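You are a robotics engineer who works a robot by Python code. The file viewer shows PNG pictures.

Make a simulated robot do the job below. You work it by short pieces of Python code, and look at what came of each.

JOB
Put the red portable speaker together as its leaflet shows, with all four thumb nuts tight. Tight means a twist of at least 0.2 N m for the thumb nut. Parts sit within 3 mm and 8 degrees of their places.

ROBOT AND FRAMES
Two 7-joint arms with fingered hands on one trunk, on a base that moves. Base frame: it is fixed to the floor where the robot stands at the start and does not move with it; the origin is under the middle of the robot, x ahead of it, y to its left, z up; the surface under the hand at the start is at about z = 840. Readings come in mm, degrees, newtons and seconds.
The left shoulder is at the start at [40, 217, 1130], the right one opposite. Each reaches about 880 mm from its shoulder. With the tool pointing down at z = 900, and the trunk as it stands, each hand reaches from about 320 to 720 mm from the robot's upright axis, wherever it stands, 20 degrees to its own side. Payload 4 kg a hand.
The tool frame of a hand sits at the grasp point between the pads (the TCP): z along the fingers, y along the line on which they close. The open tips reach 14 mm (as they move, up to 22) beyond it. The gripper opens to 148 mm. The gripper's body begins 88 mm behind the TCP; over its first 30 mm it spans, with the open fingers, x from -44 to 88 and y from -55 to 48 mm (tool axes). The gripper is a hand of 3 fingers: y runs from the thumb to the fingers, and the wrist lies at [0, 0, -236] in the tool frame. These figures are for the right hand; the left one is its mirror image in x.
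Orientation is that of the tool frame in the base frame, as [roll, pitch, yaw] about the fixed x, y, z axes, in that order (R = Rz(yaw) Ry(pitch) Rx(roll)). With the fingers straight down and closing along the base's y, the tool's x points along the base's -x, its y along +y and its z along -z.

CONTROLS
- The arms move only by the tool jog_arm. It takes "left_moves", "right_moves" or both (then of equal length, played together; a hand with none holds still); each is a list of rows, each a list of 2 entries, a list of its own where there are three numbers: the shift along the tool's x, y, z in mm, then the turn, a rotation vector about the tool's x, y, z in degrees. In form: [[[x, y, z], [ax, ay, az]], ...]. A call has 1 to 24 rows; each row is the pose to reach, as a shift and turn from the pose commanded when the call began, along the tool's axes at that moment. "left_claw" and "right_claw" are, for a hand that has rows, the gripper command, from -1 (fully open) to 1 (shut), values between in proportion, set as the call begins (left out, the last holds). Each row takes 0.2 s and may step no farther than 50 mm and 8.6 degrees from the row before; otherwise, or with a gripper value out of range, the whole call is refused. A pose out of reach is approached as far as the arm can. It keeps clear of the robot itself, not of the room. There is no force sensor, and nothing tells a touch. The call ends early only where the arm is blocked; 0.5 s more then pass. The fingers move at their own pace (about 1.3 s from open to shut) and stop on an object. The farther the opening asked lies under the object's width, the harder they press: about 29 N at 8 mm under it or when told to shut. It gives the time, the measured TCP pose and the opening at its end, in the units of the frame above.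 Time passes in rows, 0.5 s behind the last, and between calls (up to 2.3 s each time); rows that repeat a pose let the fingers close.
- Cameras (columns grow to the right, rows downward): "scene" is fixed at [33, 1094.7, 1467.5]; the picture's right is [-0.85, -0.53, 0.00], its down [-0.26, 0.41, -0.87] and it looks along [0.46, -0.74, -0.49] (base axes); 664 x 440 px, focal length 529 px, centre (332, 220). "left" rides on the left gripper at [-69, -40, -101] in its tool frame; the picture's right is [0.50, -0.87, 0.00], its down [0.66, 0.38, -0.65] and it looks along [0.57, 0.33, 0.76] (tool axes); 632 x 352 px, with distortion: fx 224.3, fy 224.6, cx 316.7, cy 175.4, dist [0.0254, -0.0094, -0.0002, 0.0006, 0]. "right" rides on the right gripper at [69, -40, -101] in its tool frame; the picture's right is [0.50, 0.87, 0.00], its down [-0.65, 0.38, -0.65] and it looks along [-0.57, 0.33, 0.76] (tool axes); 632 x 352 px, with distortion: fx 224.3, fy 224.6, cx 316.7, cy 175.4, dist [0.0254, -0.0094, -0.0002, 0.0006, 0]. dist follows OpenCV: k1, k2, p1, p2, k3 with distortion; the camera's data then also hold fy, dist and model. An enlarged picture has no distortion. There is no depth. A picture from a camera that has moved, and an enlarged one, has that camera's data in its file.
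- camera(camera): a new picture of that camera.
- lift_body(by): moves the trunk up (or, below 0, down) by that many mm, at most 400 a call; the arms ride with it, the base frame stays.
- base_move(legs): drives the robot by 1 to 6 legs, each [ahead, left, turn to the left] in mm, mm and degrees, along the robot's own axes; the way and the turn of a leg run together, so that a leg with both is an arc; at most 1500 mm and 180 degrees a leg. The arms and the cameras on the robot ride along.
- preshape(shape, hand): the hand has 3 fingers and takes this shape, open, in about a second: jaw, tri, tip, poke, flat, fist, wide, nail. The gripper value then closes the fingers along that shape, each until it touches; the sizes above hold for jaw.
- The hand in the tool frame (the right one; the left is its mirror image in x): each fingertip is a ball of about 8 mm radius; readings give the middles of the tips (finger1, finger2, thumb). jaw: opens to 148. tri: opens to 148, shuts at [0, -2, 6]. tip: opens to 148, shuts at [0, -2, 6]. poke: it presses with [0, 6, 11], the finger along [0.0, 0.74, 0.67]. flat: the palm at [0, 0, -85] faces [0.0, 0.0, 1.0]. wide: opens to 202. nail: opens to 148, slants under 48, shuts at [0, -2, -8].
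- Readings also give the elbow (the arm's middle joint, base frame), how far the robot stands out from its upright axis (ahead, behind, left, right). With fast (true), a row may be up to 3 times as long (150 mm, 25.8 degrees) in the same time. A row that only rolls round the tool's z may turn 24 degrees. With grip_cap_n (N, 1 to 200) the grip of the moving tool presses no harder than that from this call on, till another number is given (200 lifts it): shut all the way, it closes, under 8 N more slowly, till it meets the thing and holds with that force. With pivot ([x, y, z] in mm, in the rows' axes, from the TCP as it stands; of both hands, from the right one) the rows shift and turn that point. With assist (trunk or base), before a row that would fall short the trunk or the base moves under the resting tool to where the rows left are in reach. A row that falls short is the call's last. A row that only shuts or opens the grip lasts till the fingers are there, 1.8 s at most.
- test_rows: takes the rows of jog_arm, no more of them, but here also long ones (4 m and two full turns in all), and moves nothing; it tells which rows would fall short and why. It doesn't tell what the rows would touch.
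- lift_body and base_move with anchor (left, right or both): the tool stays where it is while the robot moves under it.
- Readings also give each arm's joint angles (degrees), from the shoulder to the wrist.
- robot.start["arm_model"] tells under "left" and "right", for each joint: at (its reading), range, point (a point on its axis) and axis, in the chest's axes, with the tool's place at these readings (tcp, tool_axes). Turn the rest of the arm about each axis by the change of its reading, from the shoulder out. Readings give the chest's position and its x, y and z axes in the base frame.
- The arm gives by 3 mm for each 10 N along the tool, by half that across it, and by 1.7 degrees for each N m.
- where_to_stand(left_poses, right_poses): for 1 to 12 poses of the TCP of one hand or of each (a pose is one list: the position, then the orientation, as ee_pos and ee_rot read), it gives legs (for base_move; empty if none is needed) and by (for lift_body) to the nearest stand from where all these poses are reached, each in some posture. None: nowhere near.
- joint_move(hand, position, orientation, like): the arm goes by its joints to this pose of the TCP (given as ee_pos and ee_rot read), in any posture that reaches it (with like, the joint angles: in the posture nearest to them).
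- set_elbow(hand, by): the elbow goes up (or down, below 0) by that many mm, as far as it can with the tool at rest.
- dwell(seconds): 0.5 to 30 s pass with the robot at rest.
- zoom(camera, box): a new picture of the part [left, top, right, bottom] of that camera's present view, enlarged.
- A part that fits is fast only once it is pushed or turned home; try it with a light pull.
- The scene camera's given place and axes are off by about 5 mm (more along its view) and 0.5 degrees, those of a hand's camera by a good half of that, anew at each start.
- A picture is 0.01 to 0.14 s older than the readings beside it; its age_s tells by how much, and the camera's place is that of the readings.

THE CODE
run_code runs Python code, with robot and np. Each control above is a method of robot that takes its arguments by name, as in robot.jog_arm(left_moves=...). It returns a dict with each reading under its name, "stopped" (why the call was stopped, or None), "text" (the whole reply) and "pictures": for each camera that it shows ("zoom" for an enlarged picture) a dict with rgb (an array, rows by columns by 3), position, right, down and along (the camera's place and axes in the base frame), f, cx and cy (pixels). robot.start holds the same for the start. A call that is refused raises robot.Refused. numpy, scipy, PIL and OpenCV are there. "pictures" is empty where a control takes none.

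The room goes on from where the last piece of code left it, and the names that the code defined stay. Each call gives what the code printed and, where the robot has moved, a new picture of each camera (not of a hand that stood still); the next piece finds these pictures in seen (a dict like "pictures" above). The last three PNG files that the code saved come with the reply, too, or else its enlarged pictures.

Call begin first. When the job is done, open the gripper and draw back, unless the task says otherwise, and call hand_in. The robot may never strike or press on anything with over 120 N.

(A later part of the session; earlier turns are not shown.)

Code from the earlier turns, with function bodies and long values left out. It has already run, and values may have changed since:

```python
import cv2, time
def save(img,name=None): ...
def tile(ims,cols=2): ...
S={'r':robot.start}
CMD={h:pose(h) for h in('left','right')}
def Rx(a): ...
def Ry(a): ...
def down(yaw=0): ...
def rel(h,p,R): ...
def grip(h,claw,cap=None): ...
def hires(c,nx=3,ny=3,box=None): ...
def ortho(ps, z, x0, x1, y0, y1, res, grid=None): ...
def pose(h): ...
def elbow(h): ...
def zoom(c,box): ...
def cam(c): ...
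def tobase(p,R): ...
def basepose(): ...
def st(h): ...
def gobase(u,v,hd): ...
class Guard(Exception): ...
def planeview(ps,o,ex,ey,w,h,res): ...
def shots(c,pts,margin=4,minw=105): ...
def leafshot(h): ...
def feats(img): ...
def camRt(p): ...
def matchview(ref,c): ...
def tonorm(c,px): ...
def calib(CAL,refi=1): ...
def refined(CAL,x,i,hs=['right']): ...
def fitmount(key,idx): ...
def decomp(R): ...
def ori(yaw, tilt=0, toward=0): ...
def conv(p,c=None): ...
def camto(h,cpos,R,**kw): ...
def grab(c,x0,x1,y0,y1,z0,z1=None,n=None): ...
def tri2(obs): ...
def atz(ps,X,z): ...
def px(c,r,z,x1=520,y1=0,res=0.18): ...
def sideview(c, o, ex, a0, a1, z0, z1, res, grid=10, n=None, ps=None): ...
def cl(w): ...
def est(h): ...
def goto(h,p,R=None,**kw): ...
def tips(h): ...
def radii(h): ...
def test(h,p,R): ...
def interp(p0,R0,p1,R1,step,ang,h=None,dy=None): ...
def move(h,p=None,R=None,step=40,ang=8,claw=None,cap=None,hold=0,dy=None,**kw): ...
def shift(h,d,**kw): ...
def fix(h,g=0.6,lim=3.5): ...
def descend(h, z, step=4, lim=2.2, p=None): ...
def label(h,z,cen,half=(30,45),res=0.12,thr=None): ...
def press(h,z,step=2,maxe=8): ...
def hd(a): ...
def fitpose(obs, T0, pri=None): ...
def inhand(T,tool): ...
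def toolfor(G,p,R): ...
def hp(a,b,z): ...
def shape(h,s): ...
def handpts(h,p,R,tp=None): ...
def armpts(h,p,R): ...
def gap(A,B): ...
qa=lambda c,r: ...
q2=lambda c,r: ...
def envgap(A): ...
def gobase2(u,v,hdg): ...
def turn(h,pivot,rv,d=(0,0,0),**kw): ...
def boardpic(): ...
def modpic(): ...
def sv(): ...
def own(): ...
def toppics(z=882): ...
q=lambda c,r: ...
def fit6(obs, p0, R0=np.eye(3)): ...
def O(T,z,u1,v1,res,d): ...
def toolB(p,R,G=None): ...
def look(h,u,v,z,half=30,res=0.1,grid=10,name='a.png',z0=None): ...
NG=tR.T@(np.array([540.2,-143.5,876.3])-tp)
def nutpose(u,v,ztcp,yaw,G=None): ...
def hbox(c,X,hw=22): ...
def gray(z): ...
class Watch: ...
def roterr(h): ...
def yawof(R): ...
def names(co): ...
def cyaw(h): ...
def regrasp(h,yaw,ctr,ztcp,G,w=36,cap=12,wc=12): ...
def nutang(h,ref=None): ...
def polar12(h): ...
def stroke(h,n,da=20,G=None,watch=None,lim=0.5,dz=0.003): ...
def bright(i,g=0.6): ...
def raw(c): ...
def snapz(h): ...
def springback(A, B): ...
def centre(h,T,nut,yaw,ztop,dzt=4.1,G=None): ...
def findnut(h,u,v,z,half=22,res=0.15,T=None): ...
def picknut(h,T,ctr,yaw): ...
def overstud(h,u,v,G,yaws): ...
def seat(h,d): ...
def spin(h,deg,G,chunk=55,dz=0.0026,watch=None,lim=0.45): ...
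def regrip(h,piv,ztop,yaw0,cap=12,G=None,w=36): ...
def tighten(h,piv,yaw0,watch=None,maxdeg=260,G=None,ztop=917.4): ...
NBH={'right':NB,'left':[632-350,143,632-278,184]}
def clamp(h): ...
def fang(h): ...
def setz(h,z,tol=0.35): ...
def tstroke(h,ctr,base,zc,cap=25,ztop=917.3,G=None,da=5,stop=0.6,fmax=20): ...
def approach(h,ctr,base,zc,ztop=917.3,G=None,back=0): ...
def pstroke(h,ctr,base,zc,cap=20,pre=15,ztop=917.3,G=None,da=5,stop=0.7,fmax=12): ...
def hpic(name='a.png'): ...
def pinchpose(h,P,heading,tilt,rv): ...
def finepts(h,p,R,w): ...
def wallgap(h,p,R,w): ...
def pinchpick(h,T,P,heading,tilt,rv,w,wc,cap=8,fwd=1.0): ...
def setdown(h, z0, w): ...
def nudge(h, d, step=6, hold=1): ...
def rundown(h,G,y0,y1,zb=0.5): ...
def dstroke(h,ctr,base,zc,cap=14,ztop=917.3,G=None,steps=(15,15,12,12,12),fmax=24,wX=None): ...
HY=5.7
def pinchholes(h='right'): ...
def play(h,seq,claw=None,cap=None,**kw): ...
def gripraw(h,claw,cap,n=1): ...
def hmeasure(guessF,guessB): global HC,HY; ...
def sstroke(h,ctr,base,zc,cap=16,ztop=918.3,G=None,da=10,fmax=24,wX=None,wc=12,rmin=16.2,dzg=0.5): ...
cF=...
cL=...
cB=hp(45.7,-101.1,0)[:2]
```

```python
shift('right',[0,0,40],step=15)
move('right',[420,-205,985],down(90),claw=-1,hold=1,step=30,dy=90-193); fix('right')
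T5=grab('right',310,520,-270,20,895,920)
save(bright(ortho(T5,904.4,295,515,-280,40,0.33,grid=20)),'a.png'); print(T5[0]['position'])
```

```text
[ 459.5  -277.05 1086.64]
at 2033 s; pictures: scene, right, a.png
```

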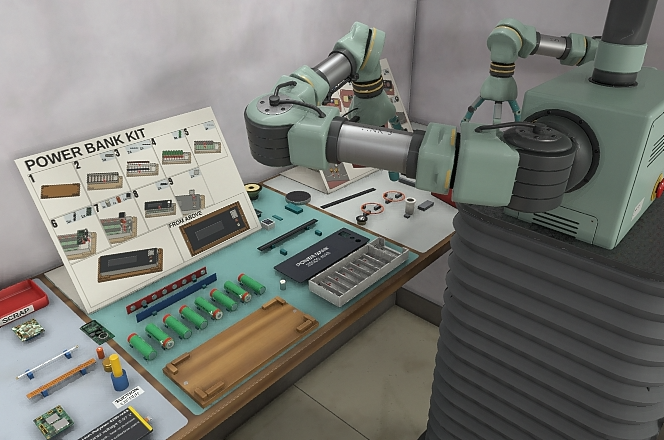

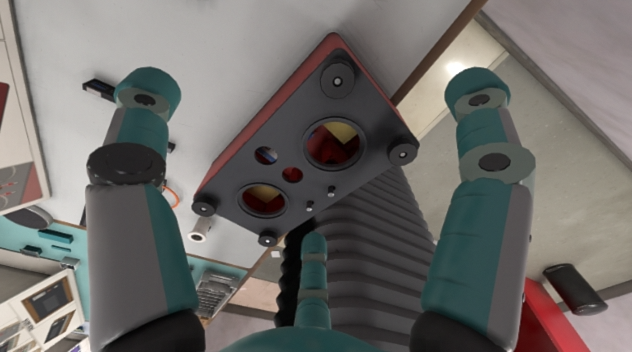

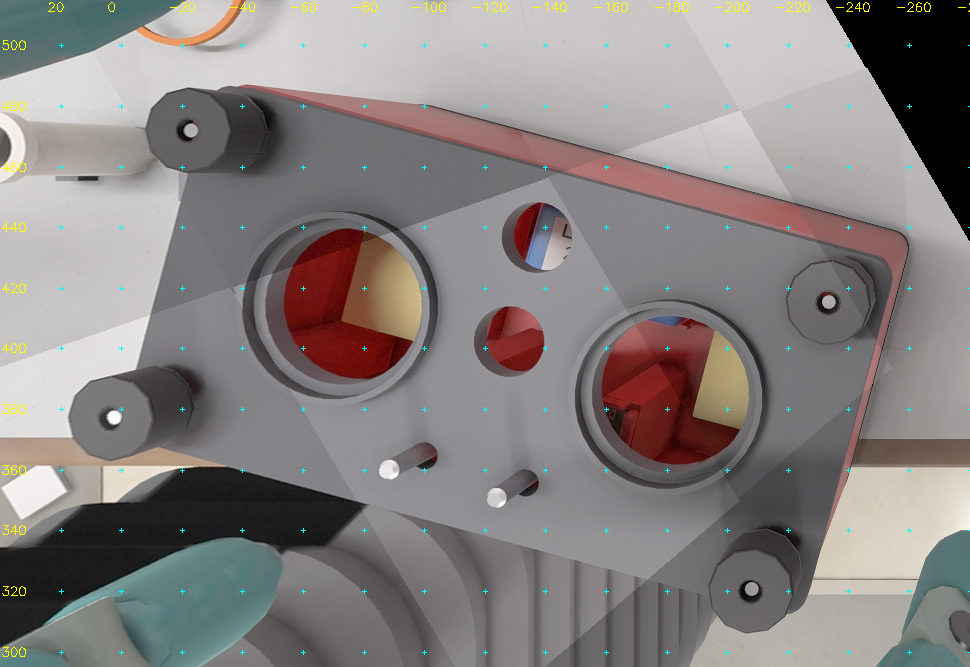

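```python
HC=np.array([399.2,-127.1,0]); HY=-15.0
T=pinchholes()
```

```text
right pos [ 422.32 -132.48  944.3 ] yaw 75.1 err [-0.12 -0.27  0.05] [-0.05  0.06  0.01] open 88.2 j [79.0, 66.3, -75.0, 125.2, -131.4, 119.1, 32.5] elb [ 252. -351. 1152.]
[ 422.48 -131.47  943.75]
at 2035 s; pictures: scene, right, a.png
```

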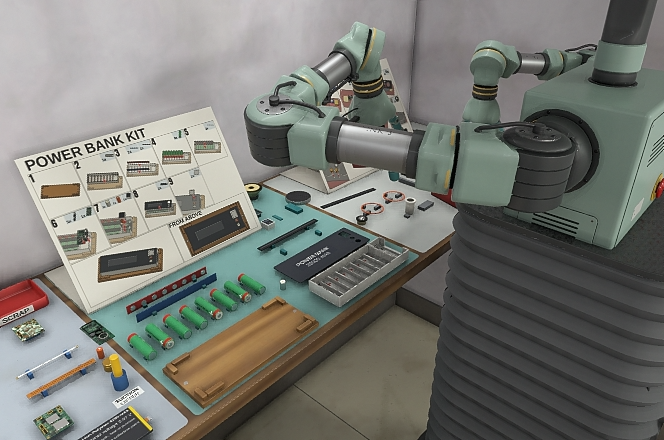

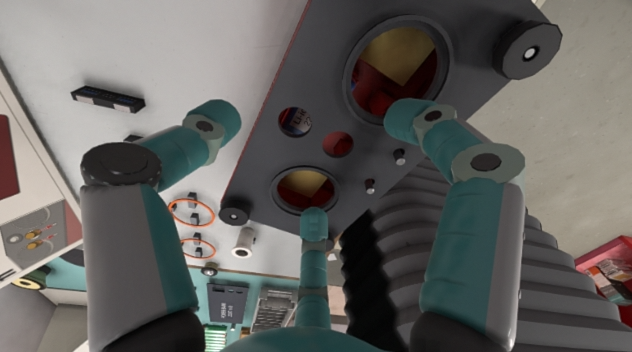

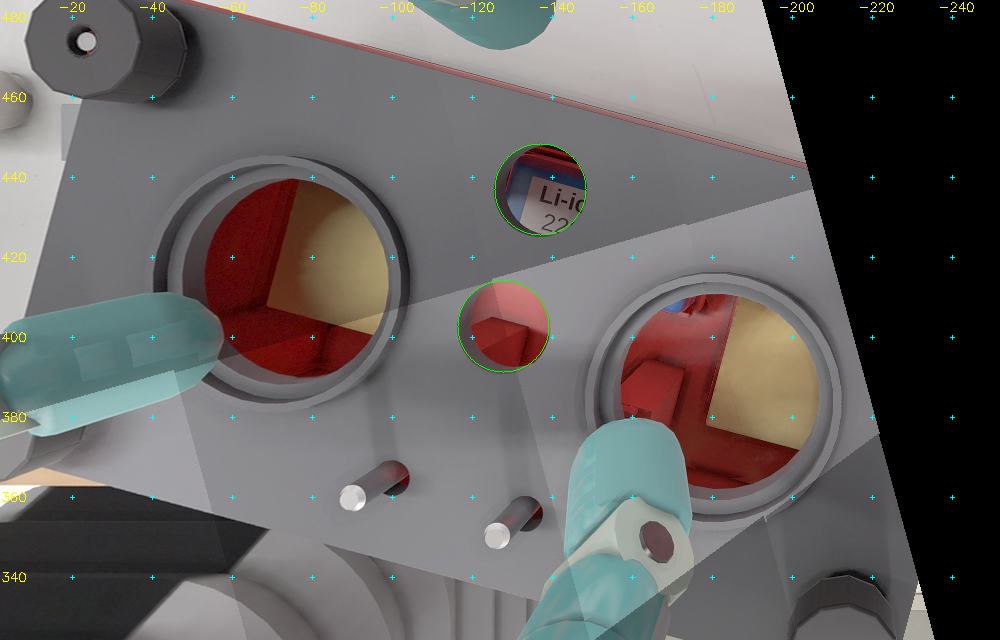

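```python
shift('right',[0,-1.2,-22],step=11)
descend('right',906.8,step=4,lim=3)
grip('right',cl(62),cap=7); grip('right',cl(56),cap=16); move('right',hold=1); st('right'); print(radii('right'))
turn('right',[399.2,-127.1,906],np.array([0,0,15.5]),d=(38,-3,0),step=3,ang=1.3,hold=2)
st('right'); print(radii('right'),fang('right').round())
grip('right',cl(86),cap=12); shift('right',[0,0,45],step=12)
move('right',[428,-215,975],down(90),claw=-1,hold=1); fix('right')
hpic()
hmeasure((391,-231),(482,-231))
print(findnut('right',*hp(45.7,101.1,0)[:2],917.8,half=30)[:3],findnut('right',*hp(-45.7,101.1,0)[:2],917.8,half=30)[:3])
```

```text
descended [(918.4, 0.2), (914.5, 0.5), (910.7, 0.5), (906.8, 0.4)]
right pos [ 423.84 -135.36  907.5 ] yaw 75.1 err [ 1.4  -1.95  0.7 ] [-0.05  0.06  0.01] open 66.8 j [80.7, 67.0, -83.8, 124.8, -129.9, 109.7, 36.9] elb [ 245. -352. 1144.]
[40.4 40.3 42.2]
right pos [ 461.93 -130.77  906.9 ] yaw 90.4 err [ 0.64 -0.81  0.1 ] [-0.16 -0.46 -0.19] open 62.4 j [83.2, 62.6, -86.2, 117.4, -129.2, 108.5, 19.3] elb [ 270. -340. 1150.]
[39.3 38.2 38.3] [0. 2. 0.]
HC [ 434.5 -127.7    0. ] HY 0.1 dist 91.5 RF (array([ 388.9, -228.9]), np.float64(-6.0), 0.93) rel -6.1 RB (array([ 480.35, -228.75]), np.float64(-6.0), 0.95) rel -6.1
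(array([480.29, -27.  ]), np.float64(0.0), 0.96) (array([389.64, -26.85]), np.float64(-1.5), 0.97)
at 2050 s; pictures: scene, right, a.png
```

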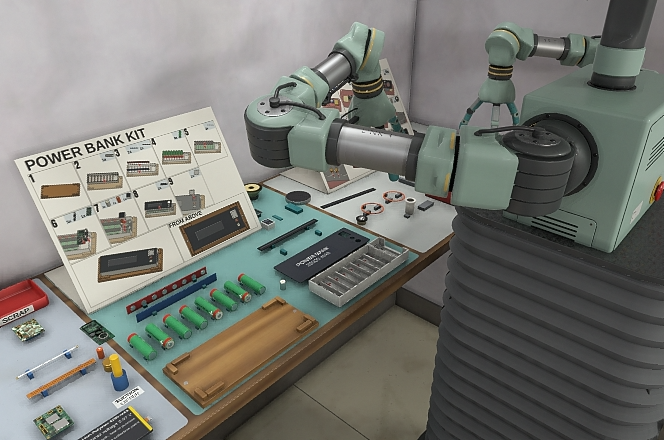

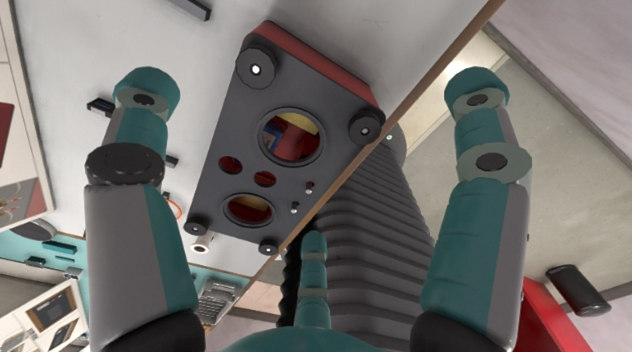

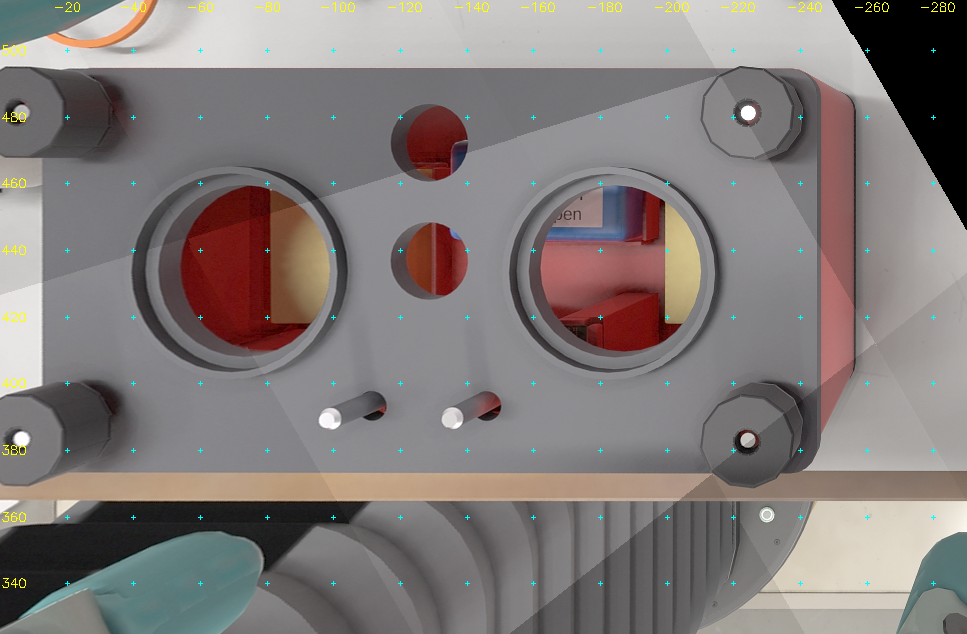

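```python
move('left',hp(1,106,1000),down(120+HY),claw=cl(70),cap=12,step=30)
move('left',hp(1,106,940),step=25,hold=1); fix('left')
c1=findnut('left',*hp(45.7,101.1,0)[:2],918.5,half=26); c2=findnut('left',*hp(-45.7,101.1,0)[:2],918.5,half=26); print(c1[:3],c2[:3],c1[3][0]['tool'][0])
mid=(c1[0]+c2[0])/2; d=mid+[0,7.5]-c1[3][0]['tool'][0][:2]; print(d); assert np.linalg.norm(d)<5
shift('left',[d[0],d[1],-15],step=8)
descend('left',908,step=4,lim=3)
grip('left',cl(30),cap=7); grip('left',cl(28),cap=12); move('left',hold=1); st('left'); print(radii('left'))
def cstroke(h,ctr,base,zc,cap=16,ztop=918.3,G=None,da=7,fmax=20,wc=13):
    G=NG if G is None else G
    c,th,yaw=approach(h,ctr,base,zc,ztop,G); b=0.5*roterr(h)[2]-0.03
    for k in range(3):
        grip(h,cl(16),cap=7); move(h,hold=2); grip(h,cl(wc),cap=cap); move(h,hold=1)
        r0=radii(h); print('grip z',round(est(h)[0][2],1),r0,fang(h).round())
        if r0.min()>16.3: break
        grip(h,cl(34),cap=12); shift(h,[0,0,0.9])
    piv=CMD[h][0]+CMD[h][1]@G; z0=est(h)[0][2]; e0=pose(h)[0]-CMD[h][0]
    pics=[zoom(h,NBH[h])['rgb']]; y=yaw; r=r0; log=[]; prev=0
    while y-da>=base-76 and r.min()>15.6:
        turn(h,piv,np.array([0,0,-float(da)]),d=(0,0,0.6 if r.mean()<17 else 0),ang=4); y-=da
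        re=roterr(h)[2]-b; e=pose(h)[0]-CMD[h][0]-e0; r=radii(h); dz=est(h)[0][2]-z0; f=fang(h)
        log.append('%d: tw %.1f sd %.1f dz %.1f r %.1f/%.1f f %d'%(yaw-y,re,np.linalg.norm(e[:2]),dz,r.mean(),r.min(),f[:2].mean()))
        pics.append(zoom(h,NBH[h])['rgb'])
        if re>=0.75 or (re>0.5 and prev>0.5) or np.linalg.norm(e[:2])>3 or dz>2.5 or -f[:2].mean()>fmax: break
        prev=re
    print(' | '.join(log))
    A=snapz(h); grip(h,cl(42),cap=12); move(h,hold=2); B=snapz(h)
    sb=springback(A,B); tq=round(-sb[0][5]/1.7,2)
    shift(h,[0,0,17],step=6,hold=1)
    c2,th2,sc,T,o2=findnut(h,c[0],c[1],ztop,half=25)
    print('springback',sb[0],'torque',tq,'| nut now',c2.round(1),th2,sc,'was',th,'hand turned',round(yaw-y))
    save(tile([bright(cv2.resize(p_,(316,176))) for p_ in pics[-12:]],4),'a.png')
    return c2,tq
cA=hp(-45.7,-101.1,0)[:2]
move('right',[cA[0],cA[1],950],down(215),claw=cl(42),cap=12,dy=125)
cA,tq=cstroke('right',cA,234,921.9)
```

```text
(array([480.04, -28.9 ]), np.float64(-3.0), 0.74) (array([389.24, -28.45]), np.float64(0.0), 0.82) [434.2  -22.3  939.62]
[0.45 1.12]
descended [(921.4, 2.1), (918.1, 1.3), (914.7, 0.7), (911.4, 1.0), (908.0, 1.2)]
left pos [436.54 -21.93 909.3 ] yaw 120.3 err [ 1.46 -0.98  1.3 ] [ 0.28 -0.03  0.25] open 39.3 j [87.3, -18.9, -92.3, 73.0, -126.1, 106.7, 88.6] elb [ 415.  255. 1157.]
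[16.8 34.3 25.6]
grip z 923.9 [19.7 18.9 19.8] [ 0. -4.  1.]
7: tw 0.3 sd 1.9 dz -0.4 r 19.4/16.6 f -7 | 14: tw 1.0 sd 2.4 dz 0.3 r 19.8/15.9 f -14
springback [ 0.23 -0.06 -1.58  0.47 -0.65 -0.04] torque 0.02 | nut now [ 390.9 -233.1] -6.0 0.94 was -7.5 hand turned 14
at 2078 s; pictures: scene, right, left, a.png
```

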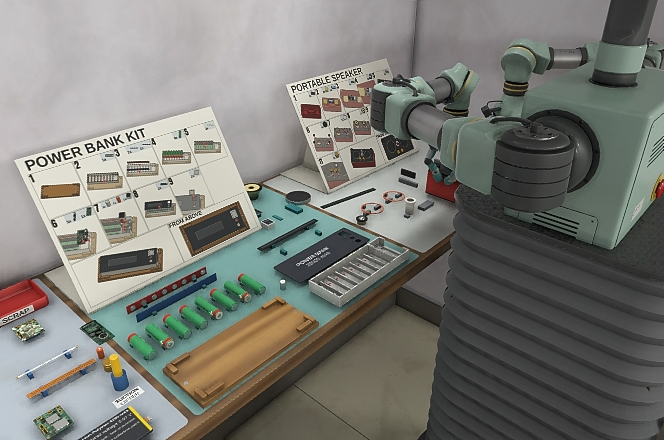

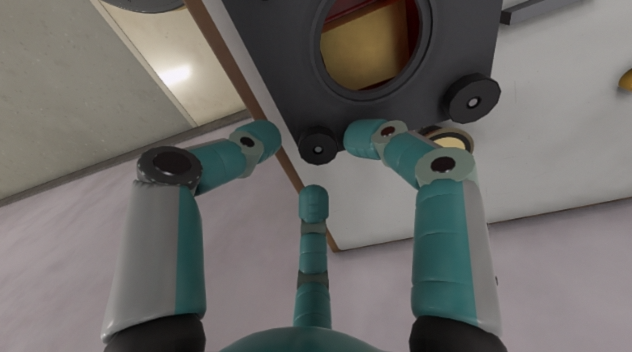

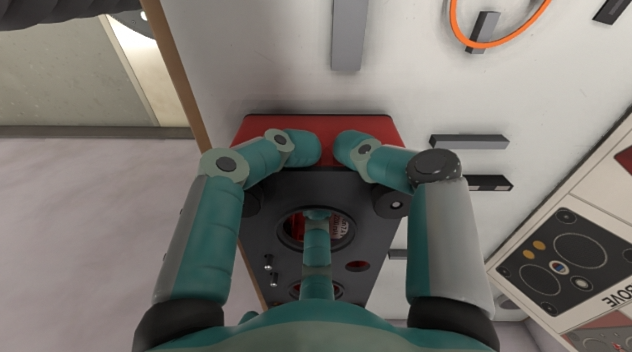

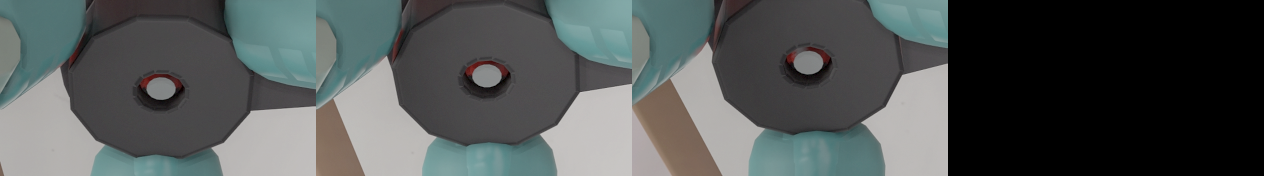

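```python
grip('left',cl(56),cap=10); print(radii('left'))
cA,tq=cstroke('right',cA,212,921.0)
```

```text
[35.7 35.7 35.7]
grip z 922.9 [14.6 15.1 13.1] [-1.  3. -0.]
grip z 921.7 [17.2 16.5 13.8] [ 0. -2. -5.]
grip z 922.3 [17.2 17.4 16.1] [-0. -2.  2.]
7: tw -0.3 sd 0.0 dz 0.1 r 25.2/24.8 f 1 | 14: tw -0.2 sd 0.4 dz 0.1 r 25.2/24.8 f 1 | 21: tw -0.2 sd 1.7 dz 1.4 r 25.2/24.8 f 1 | 28: tw -0.0 sd 1.8 dz 1.3 r 25.2/24.8 f 1 | 35: tw -0.0 sd 1.6 dz 1.7 r 25.2/24.8 f 1 | 42: tw -0.2 sd 1.7 dz 1.9 r 25.2/24.8 f 1 | 49: tw -0.3 sd 1.9 dz 1.4 r 25.2/24.8 f 1 | 56: tw -0.0 sd 2.5 dz -0.2 r 25.2/24.8 f 1 | 63: tw -0.1 sd 3.0 dz 0.9 r 25.2/24.8 f 1
springback [ 0.25 -0.35  0.24  0.    0.01 -0.11] torque 0.06 | nut now [ 391.3 -229.5] -7.5 0.96 was -6.0 hand turned 63
at 2108 s; pictures: scene, right, left, a.png
```

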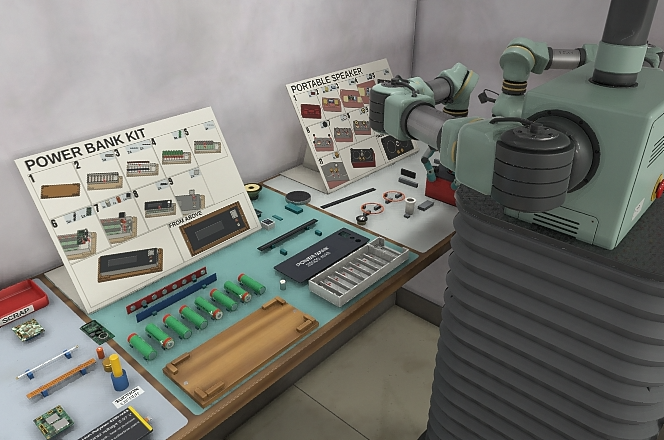

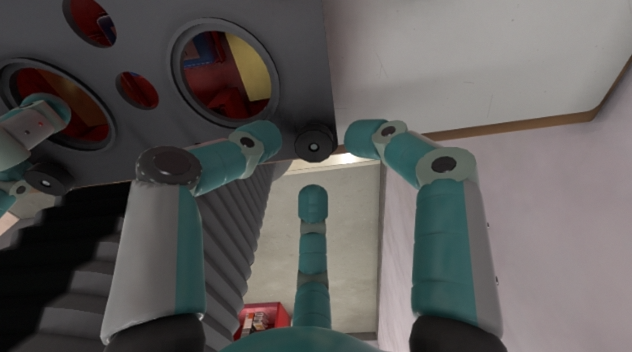

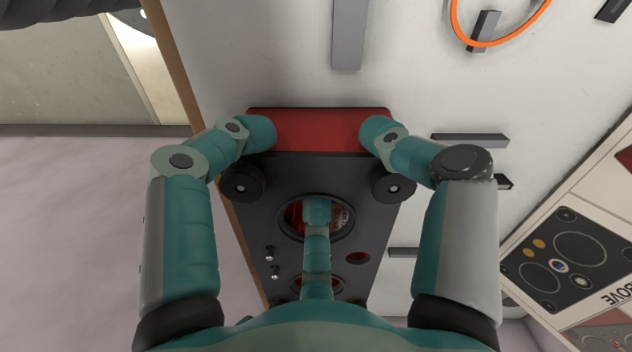

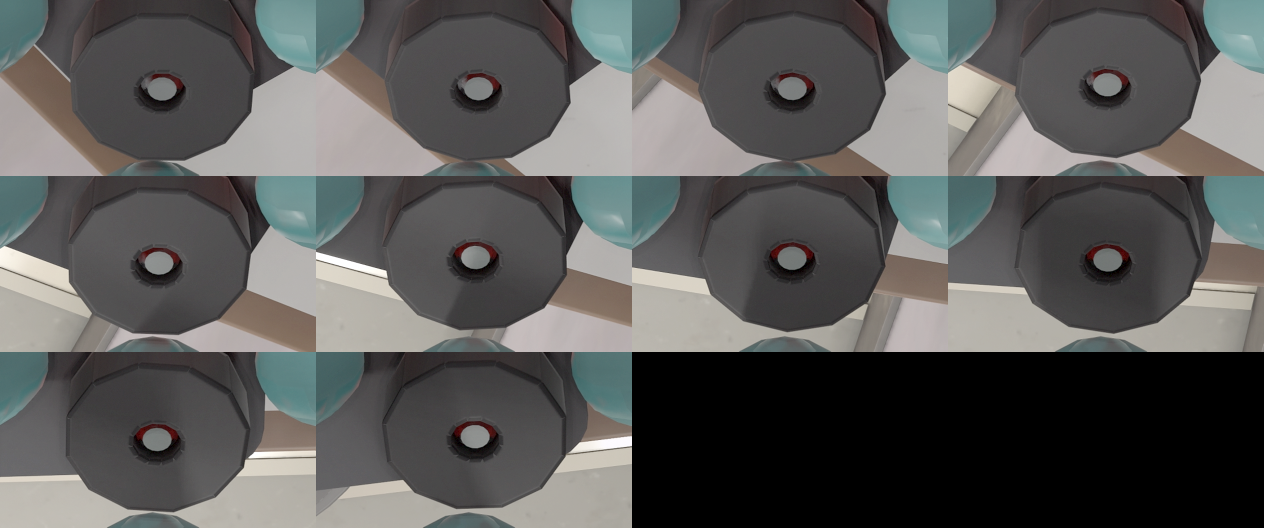

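```python
def cstroke(h,ctr,base,zc,cap=16,ztop=918.3,G=None,da=7,fmax=20,wc=13,end=None):
    G=NG if G is None else G
    c,th,yaw=approach(h,ctr,base,zc,ztop,G); b=0.5*roterr(h)[2]-0.03
    for k in range(4):
        if k: grip(h,cl(34),cap=12); shift(h,[0,0,0.8])
        grip(h,cl(16),cap=7); move(h,hold=2); grip(h,cl(wc),cap=cap); move(h,hold=1)
        r0=radii(h); print('grip z',round(est(h)[0][2],1),r0,fang(h).round(),yaw)
        if r0.min()>15.9: break
    piv=CMD[h][0]+CMD[h][1]@G; z0=est(h)[0][2]; e0=pose(h)[0]-CMD[h][0]
    pics=[zoom(h,NBH[h])['rgb']]; y=yaw; r=r0; log=[]; prev=0
    while y-da>=(end or base-76) and r.min()>15.3 and r.mean()>16:
        turn(h,piv,np.array([0,0,-float(da)]),d=(0,0,0.5 if r.mean()<16.8 else 0),ang=4); y-=da
        re=roterr(h)[2]-b; e=pose(h)[0]-CMD[h][0]-e0; r=radii(h); dz=est(h)[0][2]-z0; f=fang(h)
        log.append('%d: tw %.1f sd %.1f dz %.1f r %.1f/%.1f f %d'%(yaw-y,re,np.linalg.norm(e[:2]),dz,r.mean(),r.min(),f[:2].mean()))
        pics.append(zoom(h,NBH[h])['rgb'])
        if re>=0.75 or (re>0.55 and prev>0.55) or np.linalg.norm(e[:2])>3 or dz>2.5 or -f[:2].mean()>fmax: break
        prev=re
    print(' | '.join(log))
    A=snapz(h); grip(h,cl(42),cap=12); move(h,hold=2); B=snapz(h)
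    sb=springback(A,B); tq=round(-sb[0][5]/1.7,2)
    shift(h,[0,0,17],step=6,hold=1)
    c2,th2,sc,T,o2=findnut(h,c[0],c[1],ztop,half=25)
    print('springback',sb[0],'torque',tq,'| nut now',c2.round(1),th2,sc,'was',th,'hand turned',round(yaw-y))
    save(tile([bright(cv2.resize(p_,(316,176))) for p_ in pics[-12:]],4),'a.png')
    return c2,tq
cA,tq=cstroke('right',cA,212,921.7,end=160)
```

```text
grip z 922.0 [17.5 17.3 16.8] [1. 2. 2.] 204.0
WARN err [ 0.4  -0.    5.61]
7: tw -0.2 sd 0.9 dz -0.6 r 17.1/16.7 f -4 | 14: tw 0.3 sd 1.1 dz 0.2 r 17.7/16.8 f -9 | 21: tw -0.3 sd 0.7 dz 7.0 r 5.5/4.3 f 12
springback [ 1.53 -0.04 -7.64 -0.05  0.73 -0.04] torque 0.02 | nut now [ 392.7 -229.8] -10.5 0.95 was -6.0 hand turned 21
at 2122 s; pictures: scene, right, a.png
```

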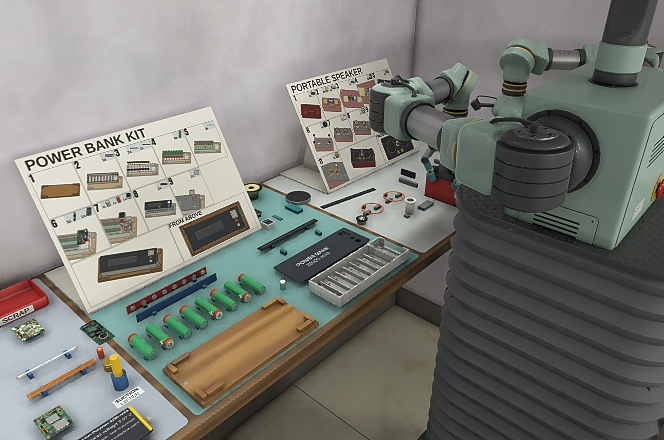

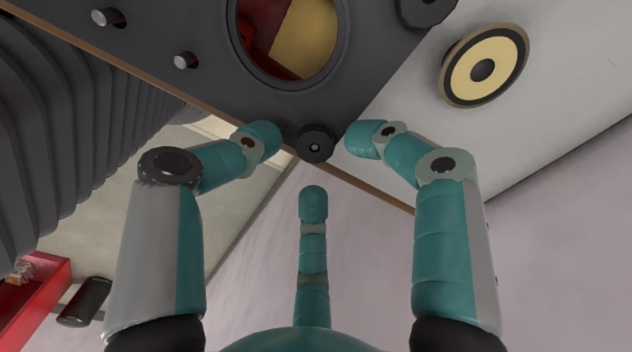

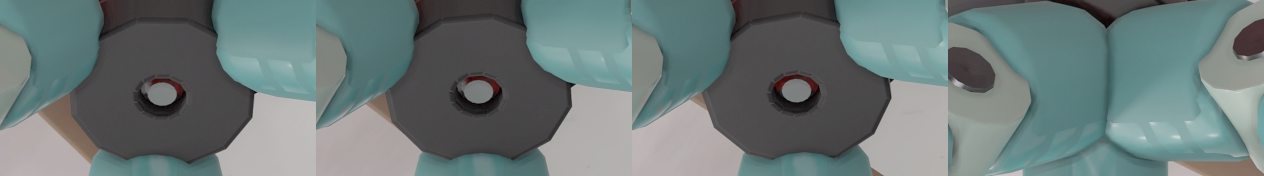

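```python
def kstroke(h,ctr,base,zc,end,cap=14,ztop=918.3,G=None,da=6,fmax=20,wc=14,tilt=3):
    G=NG if G is None else G
    c,th,yaw=approach(h,ctr,base,zc,ztop,G); b=0.5*roterr(h)[2]-0.03
    p,R=CMD[h]; R2=ori(yaw,tilt,yaw+90); m=np.array([0,0,6.5])
    move(h,p+R@m-R2@m-[0,0,0.2*tilt],R2,hold=1)
    for k in range(3):
        if k: grip(h,cl(34),cap=12); shift(h,[0,0,0.8])
        grip(h,cl(16),cap=7); move(h,hold=2); grip(h,cl(wc),cap=cap); move(h,hold=1)
        r0=radii(h); print('grip z',round(est(h)[0][2],1),r0,fang(h).round(),yaw,tips(h)[:,2])
        if r0.min()>15.9: break
    piv=CMD[h][0]+CMD[h][1]@G; z0=est(h)[0][2]; e0=pose(h)[0]-CMD[h][0]
    pics=[zoom(h,NBH[h])['rgb']]; y=yaw; r=r0; log=[]; prev=0
    while y-da>=end and r.min()>15.3 and r.mean()>16:
        turn(h,piv,np.array([0,0,-float(da)]),ang=3); y-=da
        re=roterr(h)[2]-b; e=pose(h)[0]-CMD[h][0]-e0; r=radii(h); dz=est(h)[0][2]-z0; f=fang(h)
        log.append('%d: tw %.1f sd %.1f dz %.1f r %.1f/%.1f f %d'%(yaw-y,re,np.linalg.norm(e[:2]),dz,r.mean(),r.min(),f[:2].mean()))
        pics.append(zoom(h,NBH[h])['rgb'])
        if re>=0.7 or (re>0.45 and prev>0.45) or np.linalg.norm(e[:2])>3 or dz>2.0 or -f[:2].mean()>fmax: break
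        prev=re
    print(' | '.join(log))
    A=snapz(h); grip(h,cl(42),cap=12); move(h,hold=2); B=snapz(h)
    sb=springback(A,B); tq=round(-sb[0][5]/1.7,2)
    shift(h,[0,0,18],step=6,hold=1)
    c2,th2,sc,T,o2=findnut(h,c[0],c[1],ztop,half=25)
    print('springback',sb[0],'torque',tq,'| nut now',c2.round(1),th2,sc,'was',th,'hand turned',round(yaw-y))
    save(tile([bright(cv2.resize(p_,(316,176))) for p_ in pics[-12:]],4),'a.png')
    return c2,tq
move('right',CMD['right'][0].copy(),down(60),ang=24,dy=60-cyaw('right')%360)
move('right',CMD['right'][0].copy(),down(-30),ang=24,dy=-90); st('right')
cA,tq=kstroke('right',cA,-22,921.5,-72)
```

```text
right pos [ 391.19 -228.34  938.9 ] yaw -30.3 err [ 0.41  0.51 -0.59] [ 0.07 -0.27 -0.3 ] open 41.8 j [65.0, 81.0, -61.4, 122.9, -130.7, 116.9, 121.9] elb [ 159. -384. 1153.]
grip z 921.5 [15.  15.3 12.8] [-6. -1.  0.] -40.5 [917.03 917.22 916.04]
WARN err [0.39 0.42 8.88]
WARN err [0.24 0.7  9.08]
WARN err [-1.95 -0.09  7.38]
WARN err [-0.03  0.55  9.28]
grip z 929.7 [14.8 10.5 16.2] [ 1. -6.  2.] -40.5 [925.99 929.1  922.77]
grip z 922.4 [14.9 19.  14.6] [-1.  1.  2.] -40.5 [917.19 917.69 916.44]

springback [-0.35 -0.35  0.09  0.03 -0.02  0.02] torque -0.01 | nut now [ 397.3 -229.6] -7.5 0.94 was -9.0 hand turned 0
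at 2147 s; pictures: scene, right, a.png
```

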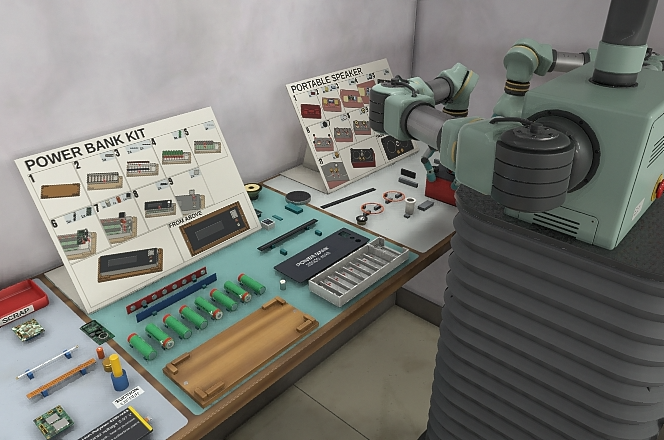

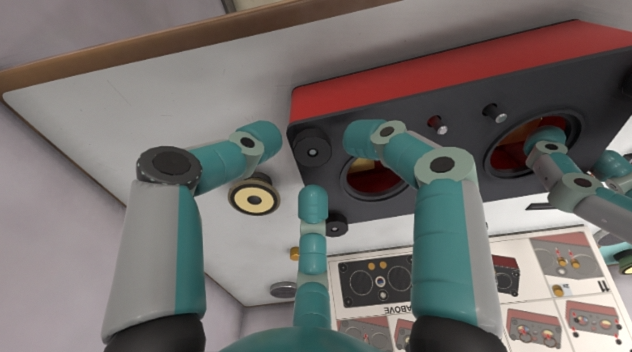

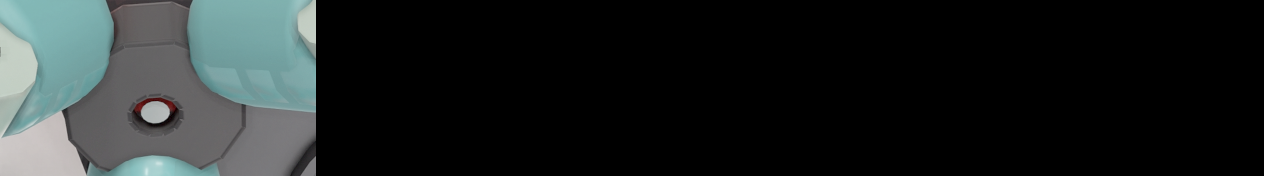

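```python
def lstroke(h,ctr,base,zc,end,cap=12,ztop=918.3,G=None,da=8,fmax=24,wc=12):
    G=NG if G is None else G
    c,th,yaw=approach(h,ctr,base,zc,ztop,G); b=0.5*roterr(h)[2]-0.03
    grip(h,cl(16),cap=7); move(h,hold=2); grip(h,cl(wc),cap=cap); move(h,hold=1)
    r0=radii(h); print('grip z',round(est(h)[0][2],1),r0,fang(h).round(),yaw,(tips(h)[:,2]-pose(h)[0][2]).round(1))
    piv=CMD[h][0]+CMD[h][1]@G; z0=est(h)[0][2]; e0=pose(h)[0]-CMD[h][0]
    pics=[zoom(h,NBH[h])['rgb']]; y=yaw; r=r0; log=[]; prev=0
    while y-da>=end and r.min()>15.3 and r.mean()>16.4:
        turn(h,piv,np.array([0,0,-float(da)]),ang=4); y-=da
        re=roterr(h)[2]-b; e=pose(h)[0]-CMD[h][0]-e0; r=radii(h); dz=est(h)[0][2]-z0; f=fang(h)
        log.append('%d: tw %.1f sd %.1f dz %.1f r %.1f/%.1f f %d'%(yaw-y,re,np.linalg.norm(e[:2]),dz,r.mean(),r.min(),f[:2].mean()))
        pics.append(zoom(h,NBH[h])['rgb'])
        if re>=0.7 or (re>0.45 and prev>0.45) or np.linalg.norm(e[:2])>3 or dz>2.2 or -f[:2].mean()>fmax: break
        prev=re
    print(' | '.join(log))
    A=snapz(h); grip(h,cl(42),cap=12); move(h,hold=2); B=snapz(h)
    sb=springback(A,B); tq=round(-sb[0][5]/1.7,2)
    shift(h,[0,0,18],step=6,hold=1)
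    c2,th2,sc,T,o2=findnut(h,c[0],c[1],ztop,half=25)
    print('springback',sb[0],'torque',tq,'| nut now',c2.round(1),th2,sc,'was',th,'hand turned',round(yaw-y))
    save(tile([bright(cv2.resize(p_,(316,176))) for p_ in pics[-12:]],4),'a.png')
    return c2,tq
move('right',CMD['right'][0].copy(),down(-40),ang=4)
move('right',CMD['right'][0].copy(),down(75),ang=24,dy=115); st('right'); st('left')
cA,tq=lstroke('right',cA,95,921.9,40)
```

```text
right pos [ 392.96 -229.14  940.  ] yaw 74.9 err [-0.28  0.81  0.18] [-0.03 -0.1  -0.1 ] open 42.3 j [69.9, 81.2, -66.7, 122.5, -129.5, 115.6, 17.1] elb [ 158. -383. 1158.]
left pos [436.51 -21.73 907.1 ] yaw 120.2 err [ 1.43 -0.79 -0.9 ] [0.14 0.01 0.15] open 56.5 j [87.1, -18.6, -92.2, 73.4, -126.1, 106.5, 88.5] elb [ 413.  261. 1157.]
grip z 922.1 [16.3 18.  16.6] [-0. -2. -2.] 82.5 [-5.6 -5.1 -6.3]
WARN err [ 0.52 -1.24  4.82]
8: tw 0.0 sd 0.3 dz 6.2 r 6.1/6.0 f -3
springback [ 0.42 -0.14 -3.18 -0.13  0.68 -0.05] torque 0.03 | nut now [ 400.2 -230.4] -7.5 0.9 was -7.5 hand turned 8
at 2161 s; pictures: scene, right, a.png
```

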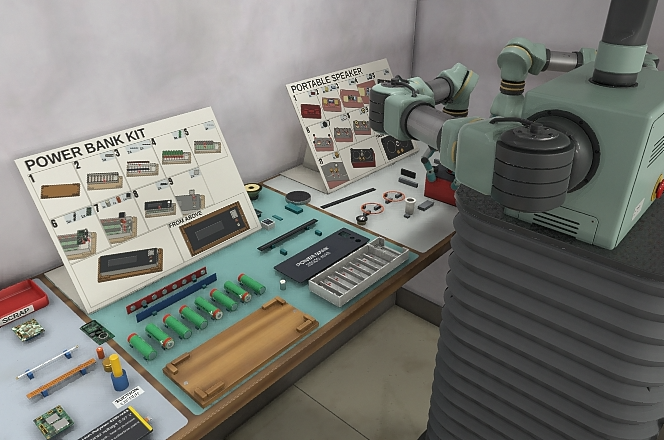

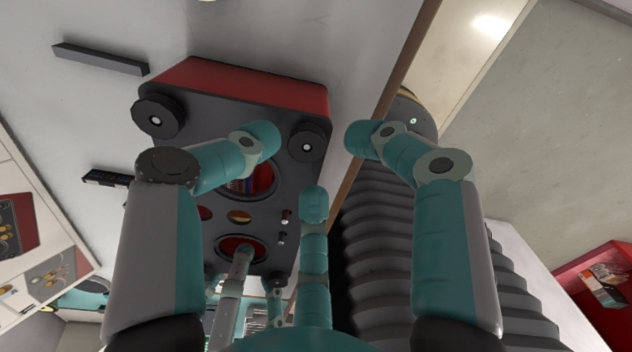

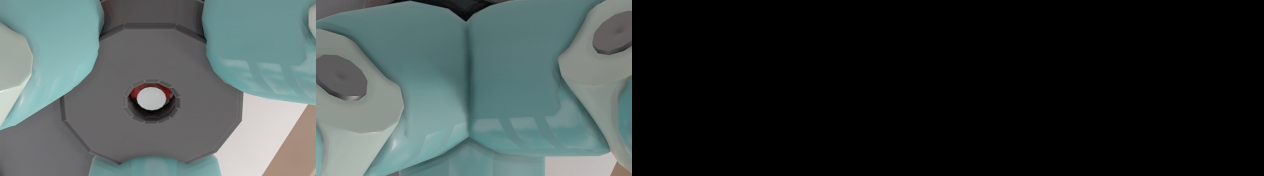

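```python
def wstroke(h,ctr,base,zc,end,ztop=918.3,G=None,da=8,fmax=24,ws=(19,15.5)):
    G=NG if G is None else G
    c,th,yaw=approach(h,ctr,base,zc,ztop,G); b=0.5*roterr(h)[2]-0.03
    grip(h,cl(23),cap=14); print('touch',radii(h),S['r'][h+'_opening'])
    for w in ws:
        grip(h,cl(w),cap=14); r0=radii(h)
        print('w',w,'z',round(est(h)[0][2],1),r0,S['r'][h+'_opening'],fang(h).round(),yaw,(tips(h)[:,2]-pose(h)[0][2]).round(1))
        if r0.mean()<18.6: break
    piv=CMD[h][0]+CMD[h][1]@G; z0=est(h)[0][2]; e0=pose(h)[0]-CMD[h][0]
    pics=[zoom(h,NBH[h])['rgb']]; y=yaw; r=r0; log=[]; prev=0
    while y-da>=end and r.min()>15.5 and r.mean()>17.3:
        turn(h,piv,np.array([0,0,-float(da)]),ang=4); y-=da
        re=roterr(h)[2]-b; e=pose(h)[0]-CMD[h][0]-e0; r=radii(h); dz=est(h)[0][2]-z0; f=fang(h)
        log.append('%d: tw %.1f sd %.1f dz %.1f r %.1f/%.1f f %d'%(yaw-y,re,np.linalg.norm(e[:2]),dz,r.mean(),r.min(),f[:2].mean()))
        pics.append(zoom(h,NBH[h])['rgb'])
        if re>=0.7 or (re>0.45 and prev>0.45) or np.linalg.norm(e[:2])>3 or dz>2.2 or -f[:2].mean()>fmax: break
        prev=re
    print(' | '.join(log))
    A=snapz(h); grip(h,cl(42),cap=12); move(h,hold=2); B=snapz(h)
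    sb=springback(A,B); tq=round(-sb[0][5]/1.7,2)
    shift(h,[0,0,18],step=6,hold=1)
    c2,th2,sc,T,o2=findnut(h,c[0],c[1],ztop,half=25)
    print('springback',sb[0],'torque',tq,'| nut now',c2.round(1),th2,sc,'was',th,'hand turned',round(yaw-y))
    save(tile([bright(cv2.resize(p_,(316,176))) for p_ in pics[-12:]],4),'a.png')
    return c2,tq
cA,tq=wstroke('right',cA,95,921.7,40)
```

```text
touch [20.9 19.9 19.8] 23.4
w 19 z 921.6 [15.7 17.4 15.6] 19.8 [ 0.  0. -1.] 84.0 [-5.6 -4.5 -4.3]

springback [ 0.14  0.12  0.41 -0.05 -0.08  0.01] torque -0.01 | nut now [ 400.5 -229.8] -6.0 0.91 was -6.0 hand turned 0
at 2169 s; pictures: scene, right, a.png
```

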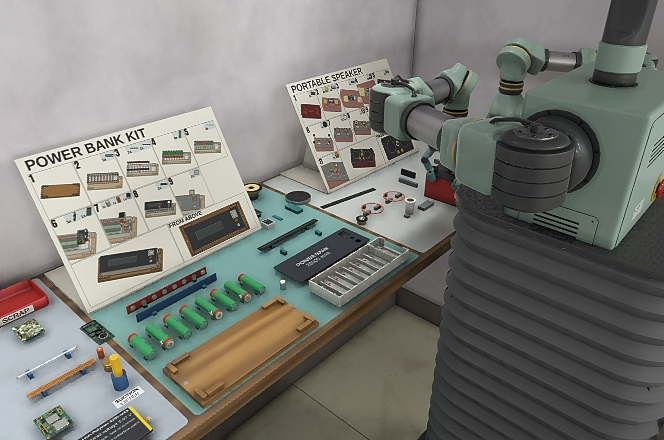

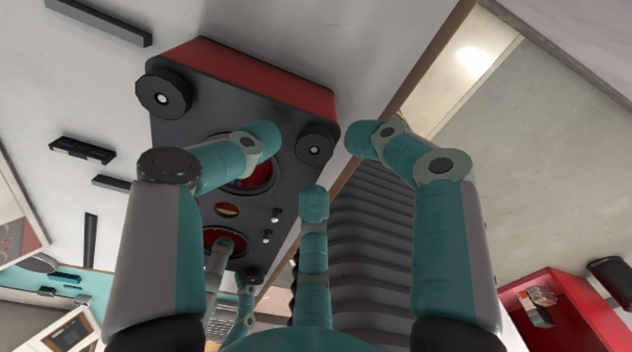

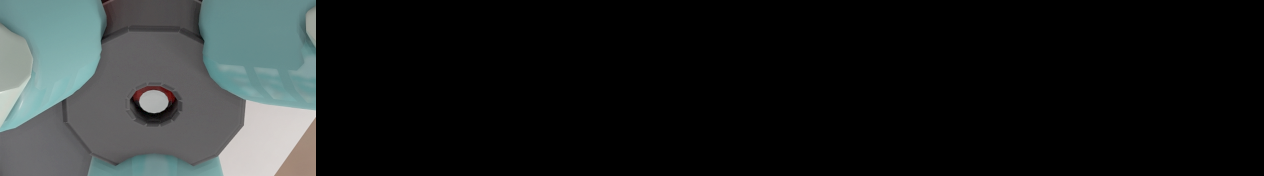

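```python
def astroke(h,ctr,base,zc,end,ztop=918.3,G=None,da=8,fmax=24,cap=15):
    G=NG if G is None else G
    c,th,yaw=approach(h,ctr,base,zc,ztop,G); b=0.5*roterr(h)[2]-0.03; ok=False
    for k in range(5):
        zb=est(h)[0][2]
        grip(h,cl(23),cap=cap); grip(h,cl(13),cap=cap); r0=radii(h)
        print('try z',round(zb,1),'->',round(est(h)[0][2],1),r0,S['r'][h+'_opening'],fang(h).round(),yaw,(tips(h)[:,2]-pose(h)[0][2]).round(1))
        if 17.3<=r0.mean()<=18.7 and r0.min()>16.3: ok=True; break
        dz=0.7 if r0.mean()<17.6 else -0.6
        shift(h,[0,0,2.5],claw=cl(34),cap=12,hold=2); shift(h,[0,0,dz-2.5],hold=1)
    piv=CMD[h][0]+CMD[h][1]@G; z0=est(h)[0][2]; e0=pose(h)[0]-CMD[h][0]
    pics=[zoom(h,NBH[h])['rgb']]; y=yaw; r=r0; log=[]; prev=0
    while ok and y-da>=end and r.min()>15.5 and r.mean()>16.9:
        turn(h,piv,np.array([0,0,-float(da)]),d=(0,0,0.4 if r.mean()<17.4 else 0),ang=4); y-=da
        re=roterr(h)[2]-b; e=pose(h)[0]-CMD[h][0]-e0; r=radii(h); dz=est(h)[0][2]-z0; f=fang(h)
        log.append('%d: tw %.1f sd %.1f dz %.1f r %.1f/%.1f f %d'%(yaw-y,re,np.linalg.norm(e[:2]),dz,r.mean(),r.min(),f[:2].mean()))
        pics.append(zoom(h,NBH[h])['rgb'])
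        if re>=0.75 or (re>0.5 and prev>0.5) or np.linalg.norm(e[:2])>3 or dz>2.5 or -f[:2].mean()>fmax: break
        prev=re
    print(' | '.join(log))
    A=snapz(h); grip(h,cl(42),cap=12); move(h,hold=2); B=snapz(h)
    sb=springback(A,B); tq=round(-sb[0][5]/1.7,2)
    shift(h,[0,0,18],step=6,hold=1)
    c2,th2,sc,T,o2=findnut(h,c[0],c[1],ztop,half=25)
    print('springback',sb[0],'torque',tq,'| nut now',c2.round(1),th2,sc,'was',th,'hand turned',round(yaw-y))
    save(tile([bright(cv2.resize(p_,(316,176))) for p_ in pics[-12:]],4),'a.png')
    return c2,tq
cA,tq=astroke('right',cA,98,922.1,42)
```

```text
try z 922.8 -> 922.6 [19.  18.1 17.3] 22.3 [-1.  0.  1.] 84.0 [-4.2 -4.9 -4.7]
8: tw 0.2 sd 0.2 dz 1.3 r 17.7/17.2 f -4 | 16: tw 0.2 sd 1.5 dz 0.2 r 17.7/16.7 f -9 | 24: tw 0.5 sd 1.9 dz 0.8 r 18.0/17.3 f -4 | 32: tw 0.4 sd 0.6 dz 0.9 r 18.4/17.3 f -2 | 40: tw 0.6 sd 0.4 dz 1.0 r 17.9/15.5 f 8
springback [-0.31  0.61 -0.1  -0.01 -0.16 -0.27] torque 0.16 | nut now [ 397.5 -228.4] -3.0 0.92 was -6.0 hand turned 40
at 2185 s; pictures: scene, right, a.png
```

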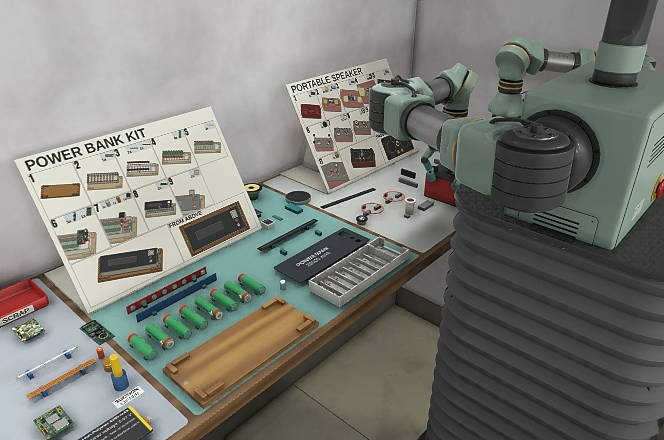

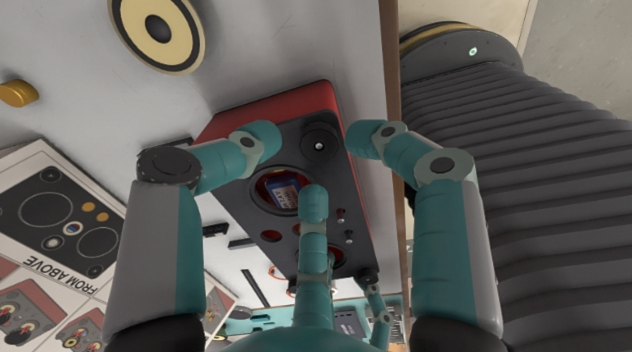

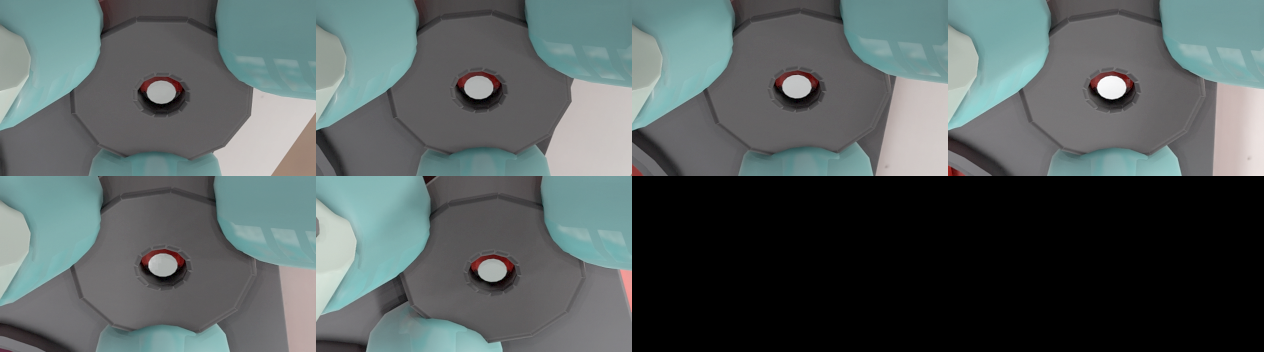

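```python
cA,tq=astroke('right',cA,98,922.1,54)
```

```text
try z 922.7 -> 922.2 [17.5 18.2 18.1] 23.9 [-0.  1.  0.] 87.0 [-5.3 -5.3 -4.7]
8: tw -0.1 sd 0.8 dz -0.8 r 18.0/17.9 f -7 | 16: tw 0.1 sd 0.6 dz -1.0 r 17.8/17.5 f -10 | 24: tw 0.4 sd 1.4 dz -0.6 r 17.8/16.0 f -8 | 32: tw 0.6 sd 1.3 dz -0.3 r 17.7/16.2 f 13
springback [-0.76 -0.4  -0.8   0.1   0.09 -0.53] torque 0.31 | nut now [ 399.  -228.7] -3.0 0.89 was -3.0 hand turned 32
at 2199 s; pictures: scene, right, a.png
```

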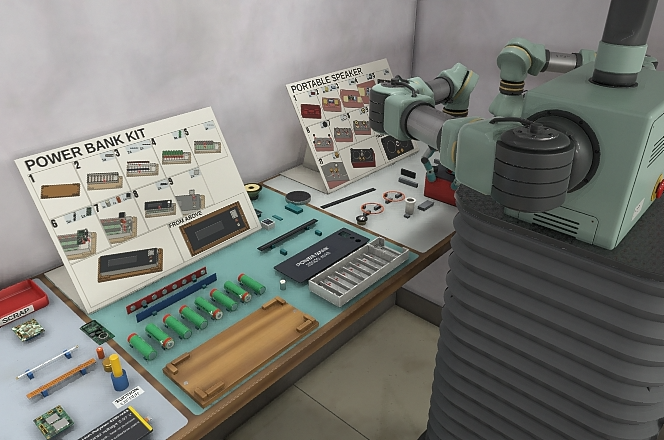

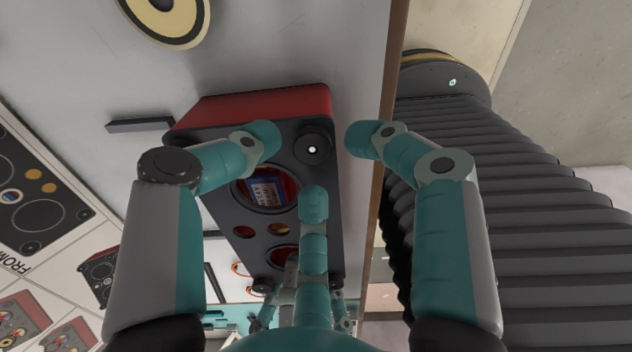

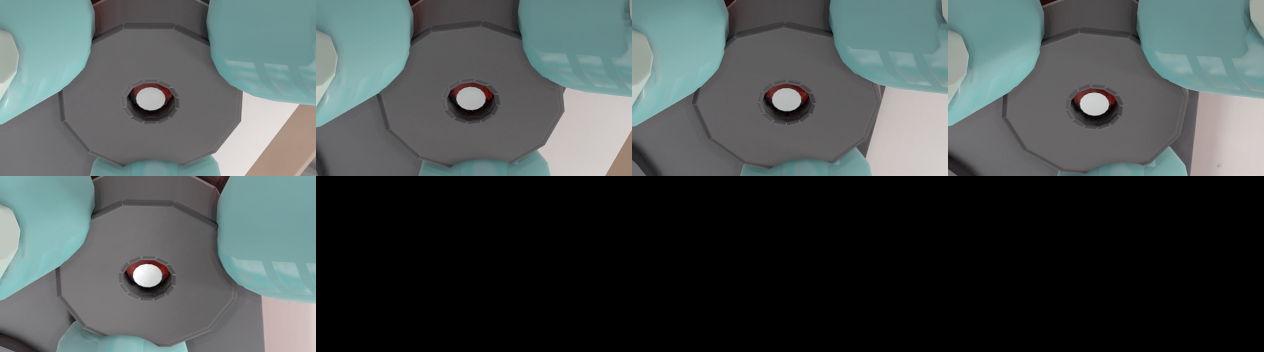

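```python
shift('right',[0,0,8])
move('right',[470,-225,950],down(170),dy=115,step=25,hold=1)
cB=findnut('right',490,-226,918,half=30); print(cB[:3]); assert cB[2]>0.7
cB,tq=astroke('right',cB[0],200,921.7,142,ztop=918)
```

```text
(array([ 488.8 , -227.35]), np.float64(-4.5), 0.94)
try z 922.4 -> 922.2 [17.2 18.3 17.6] 23.8 [3. 1. 1.] 175.5 [-4.9 -5.2 -5.7]
8: tw 0.2 sd 0.7 dz 0.3 r 18.0/17.5 f -5 | 16: tw 0.3 sd 0.4 dz 0.2 r 18.1/16.9 f -8 | 24: tw 0.3 sd 0.6 dz 0.6 r 17.8/16.9 f -4 | 32: tw 0.6 sd 0.7 dz 0.3 r 17.9/15.8 f 7
springback [ 0.2  -0.02 -0.19  0.01 -0.04 -0.34] torque 0.2 | nut now [ 486.5 -226.9] -6.0 0.96 was -3.0 hand turned 32
at 2216 s; pictures: scene, right, a.png
```

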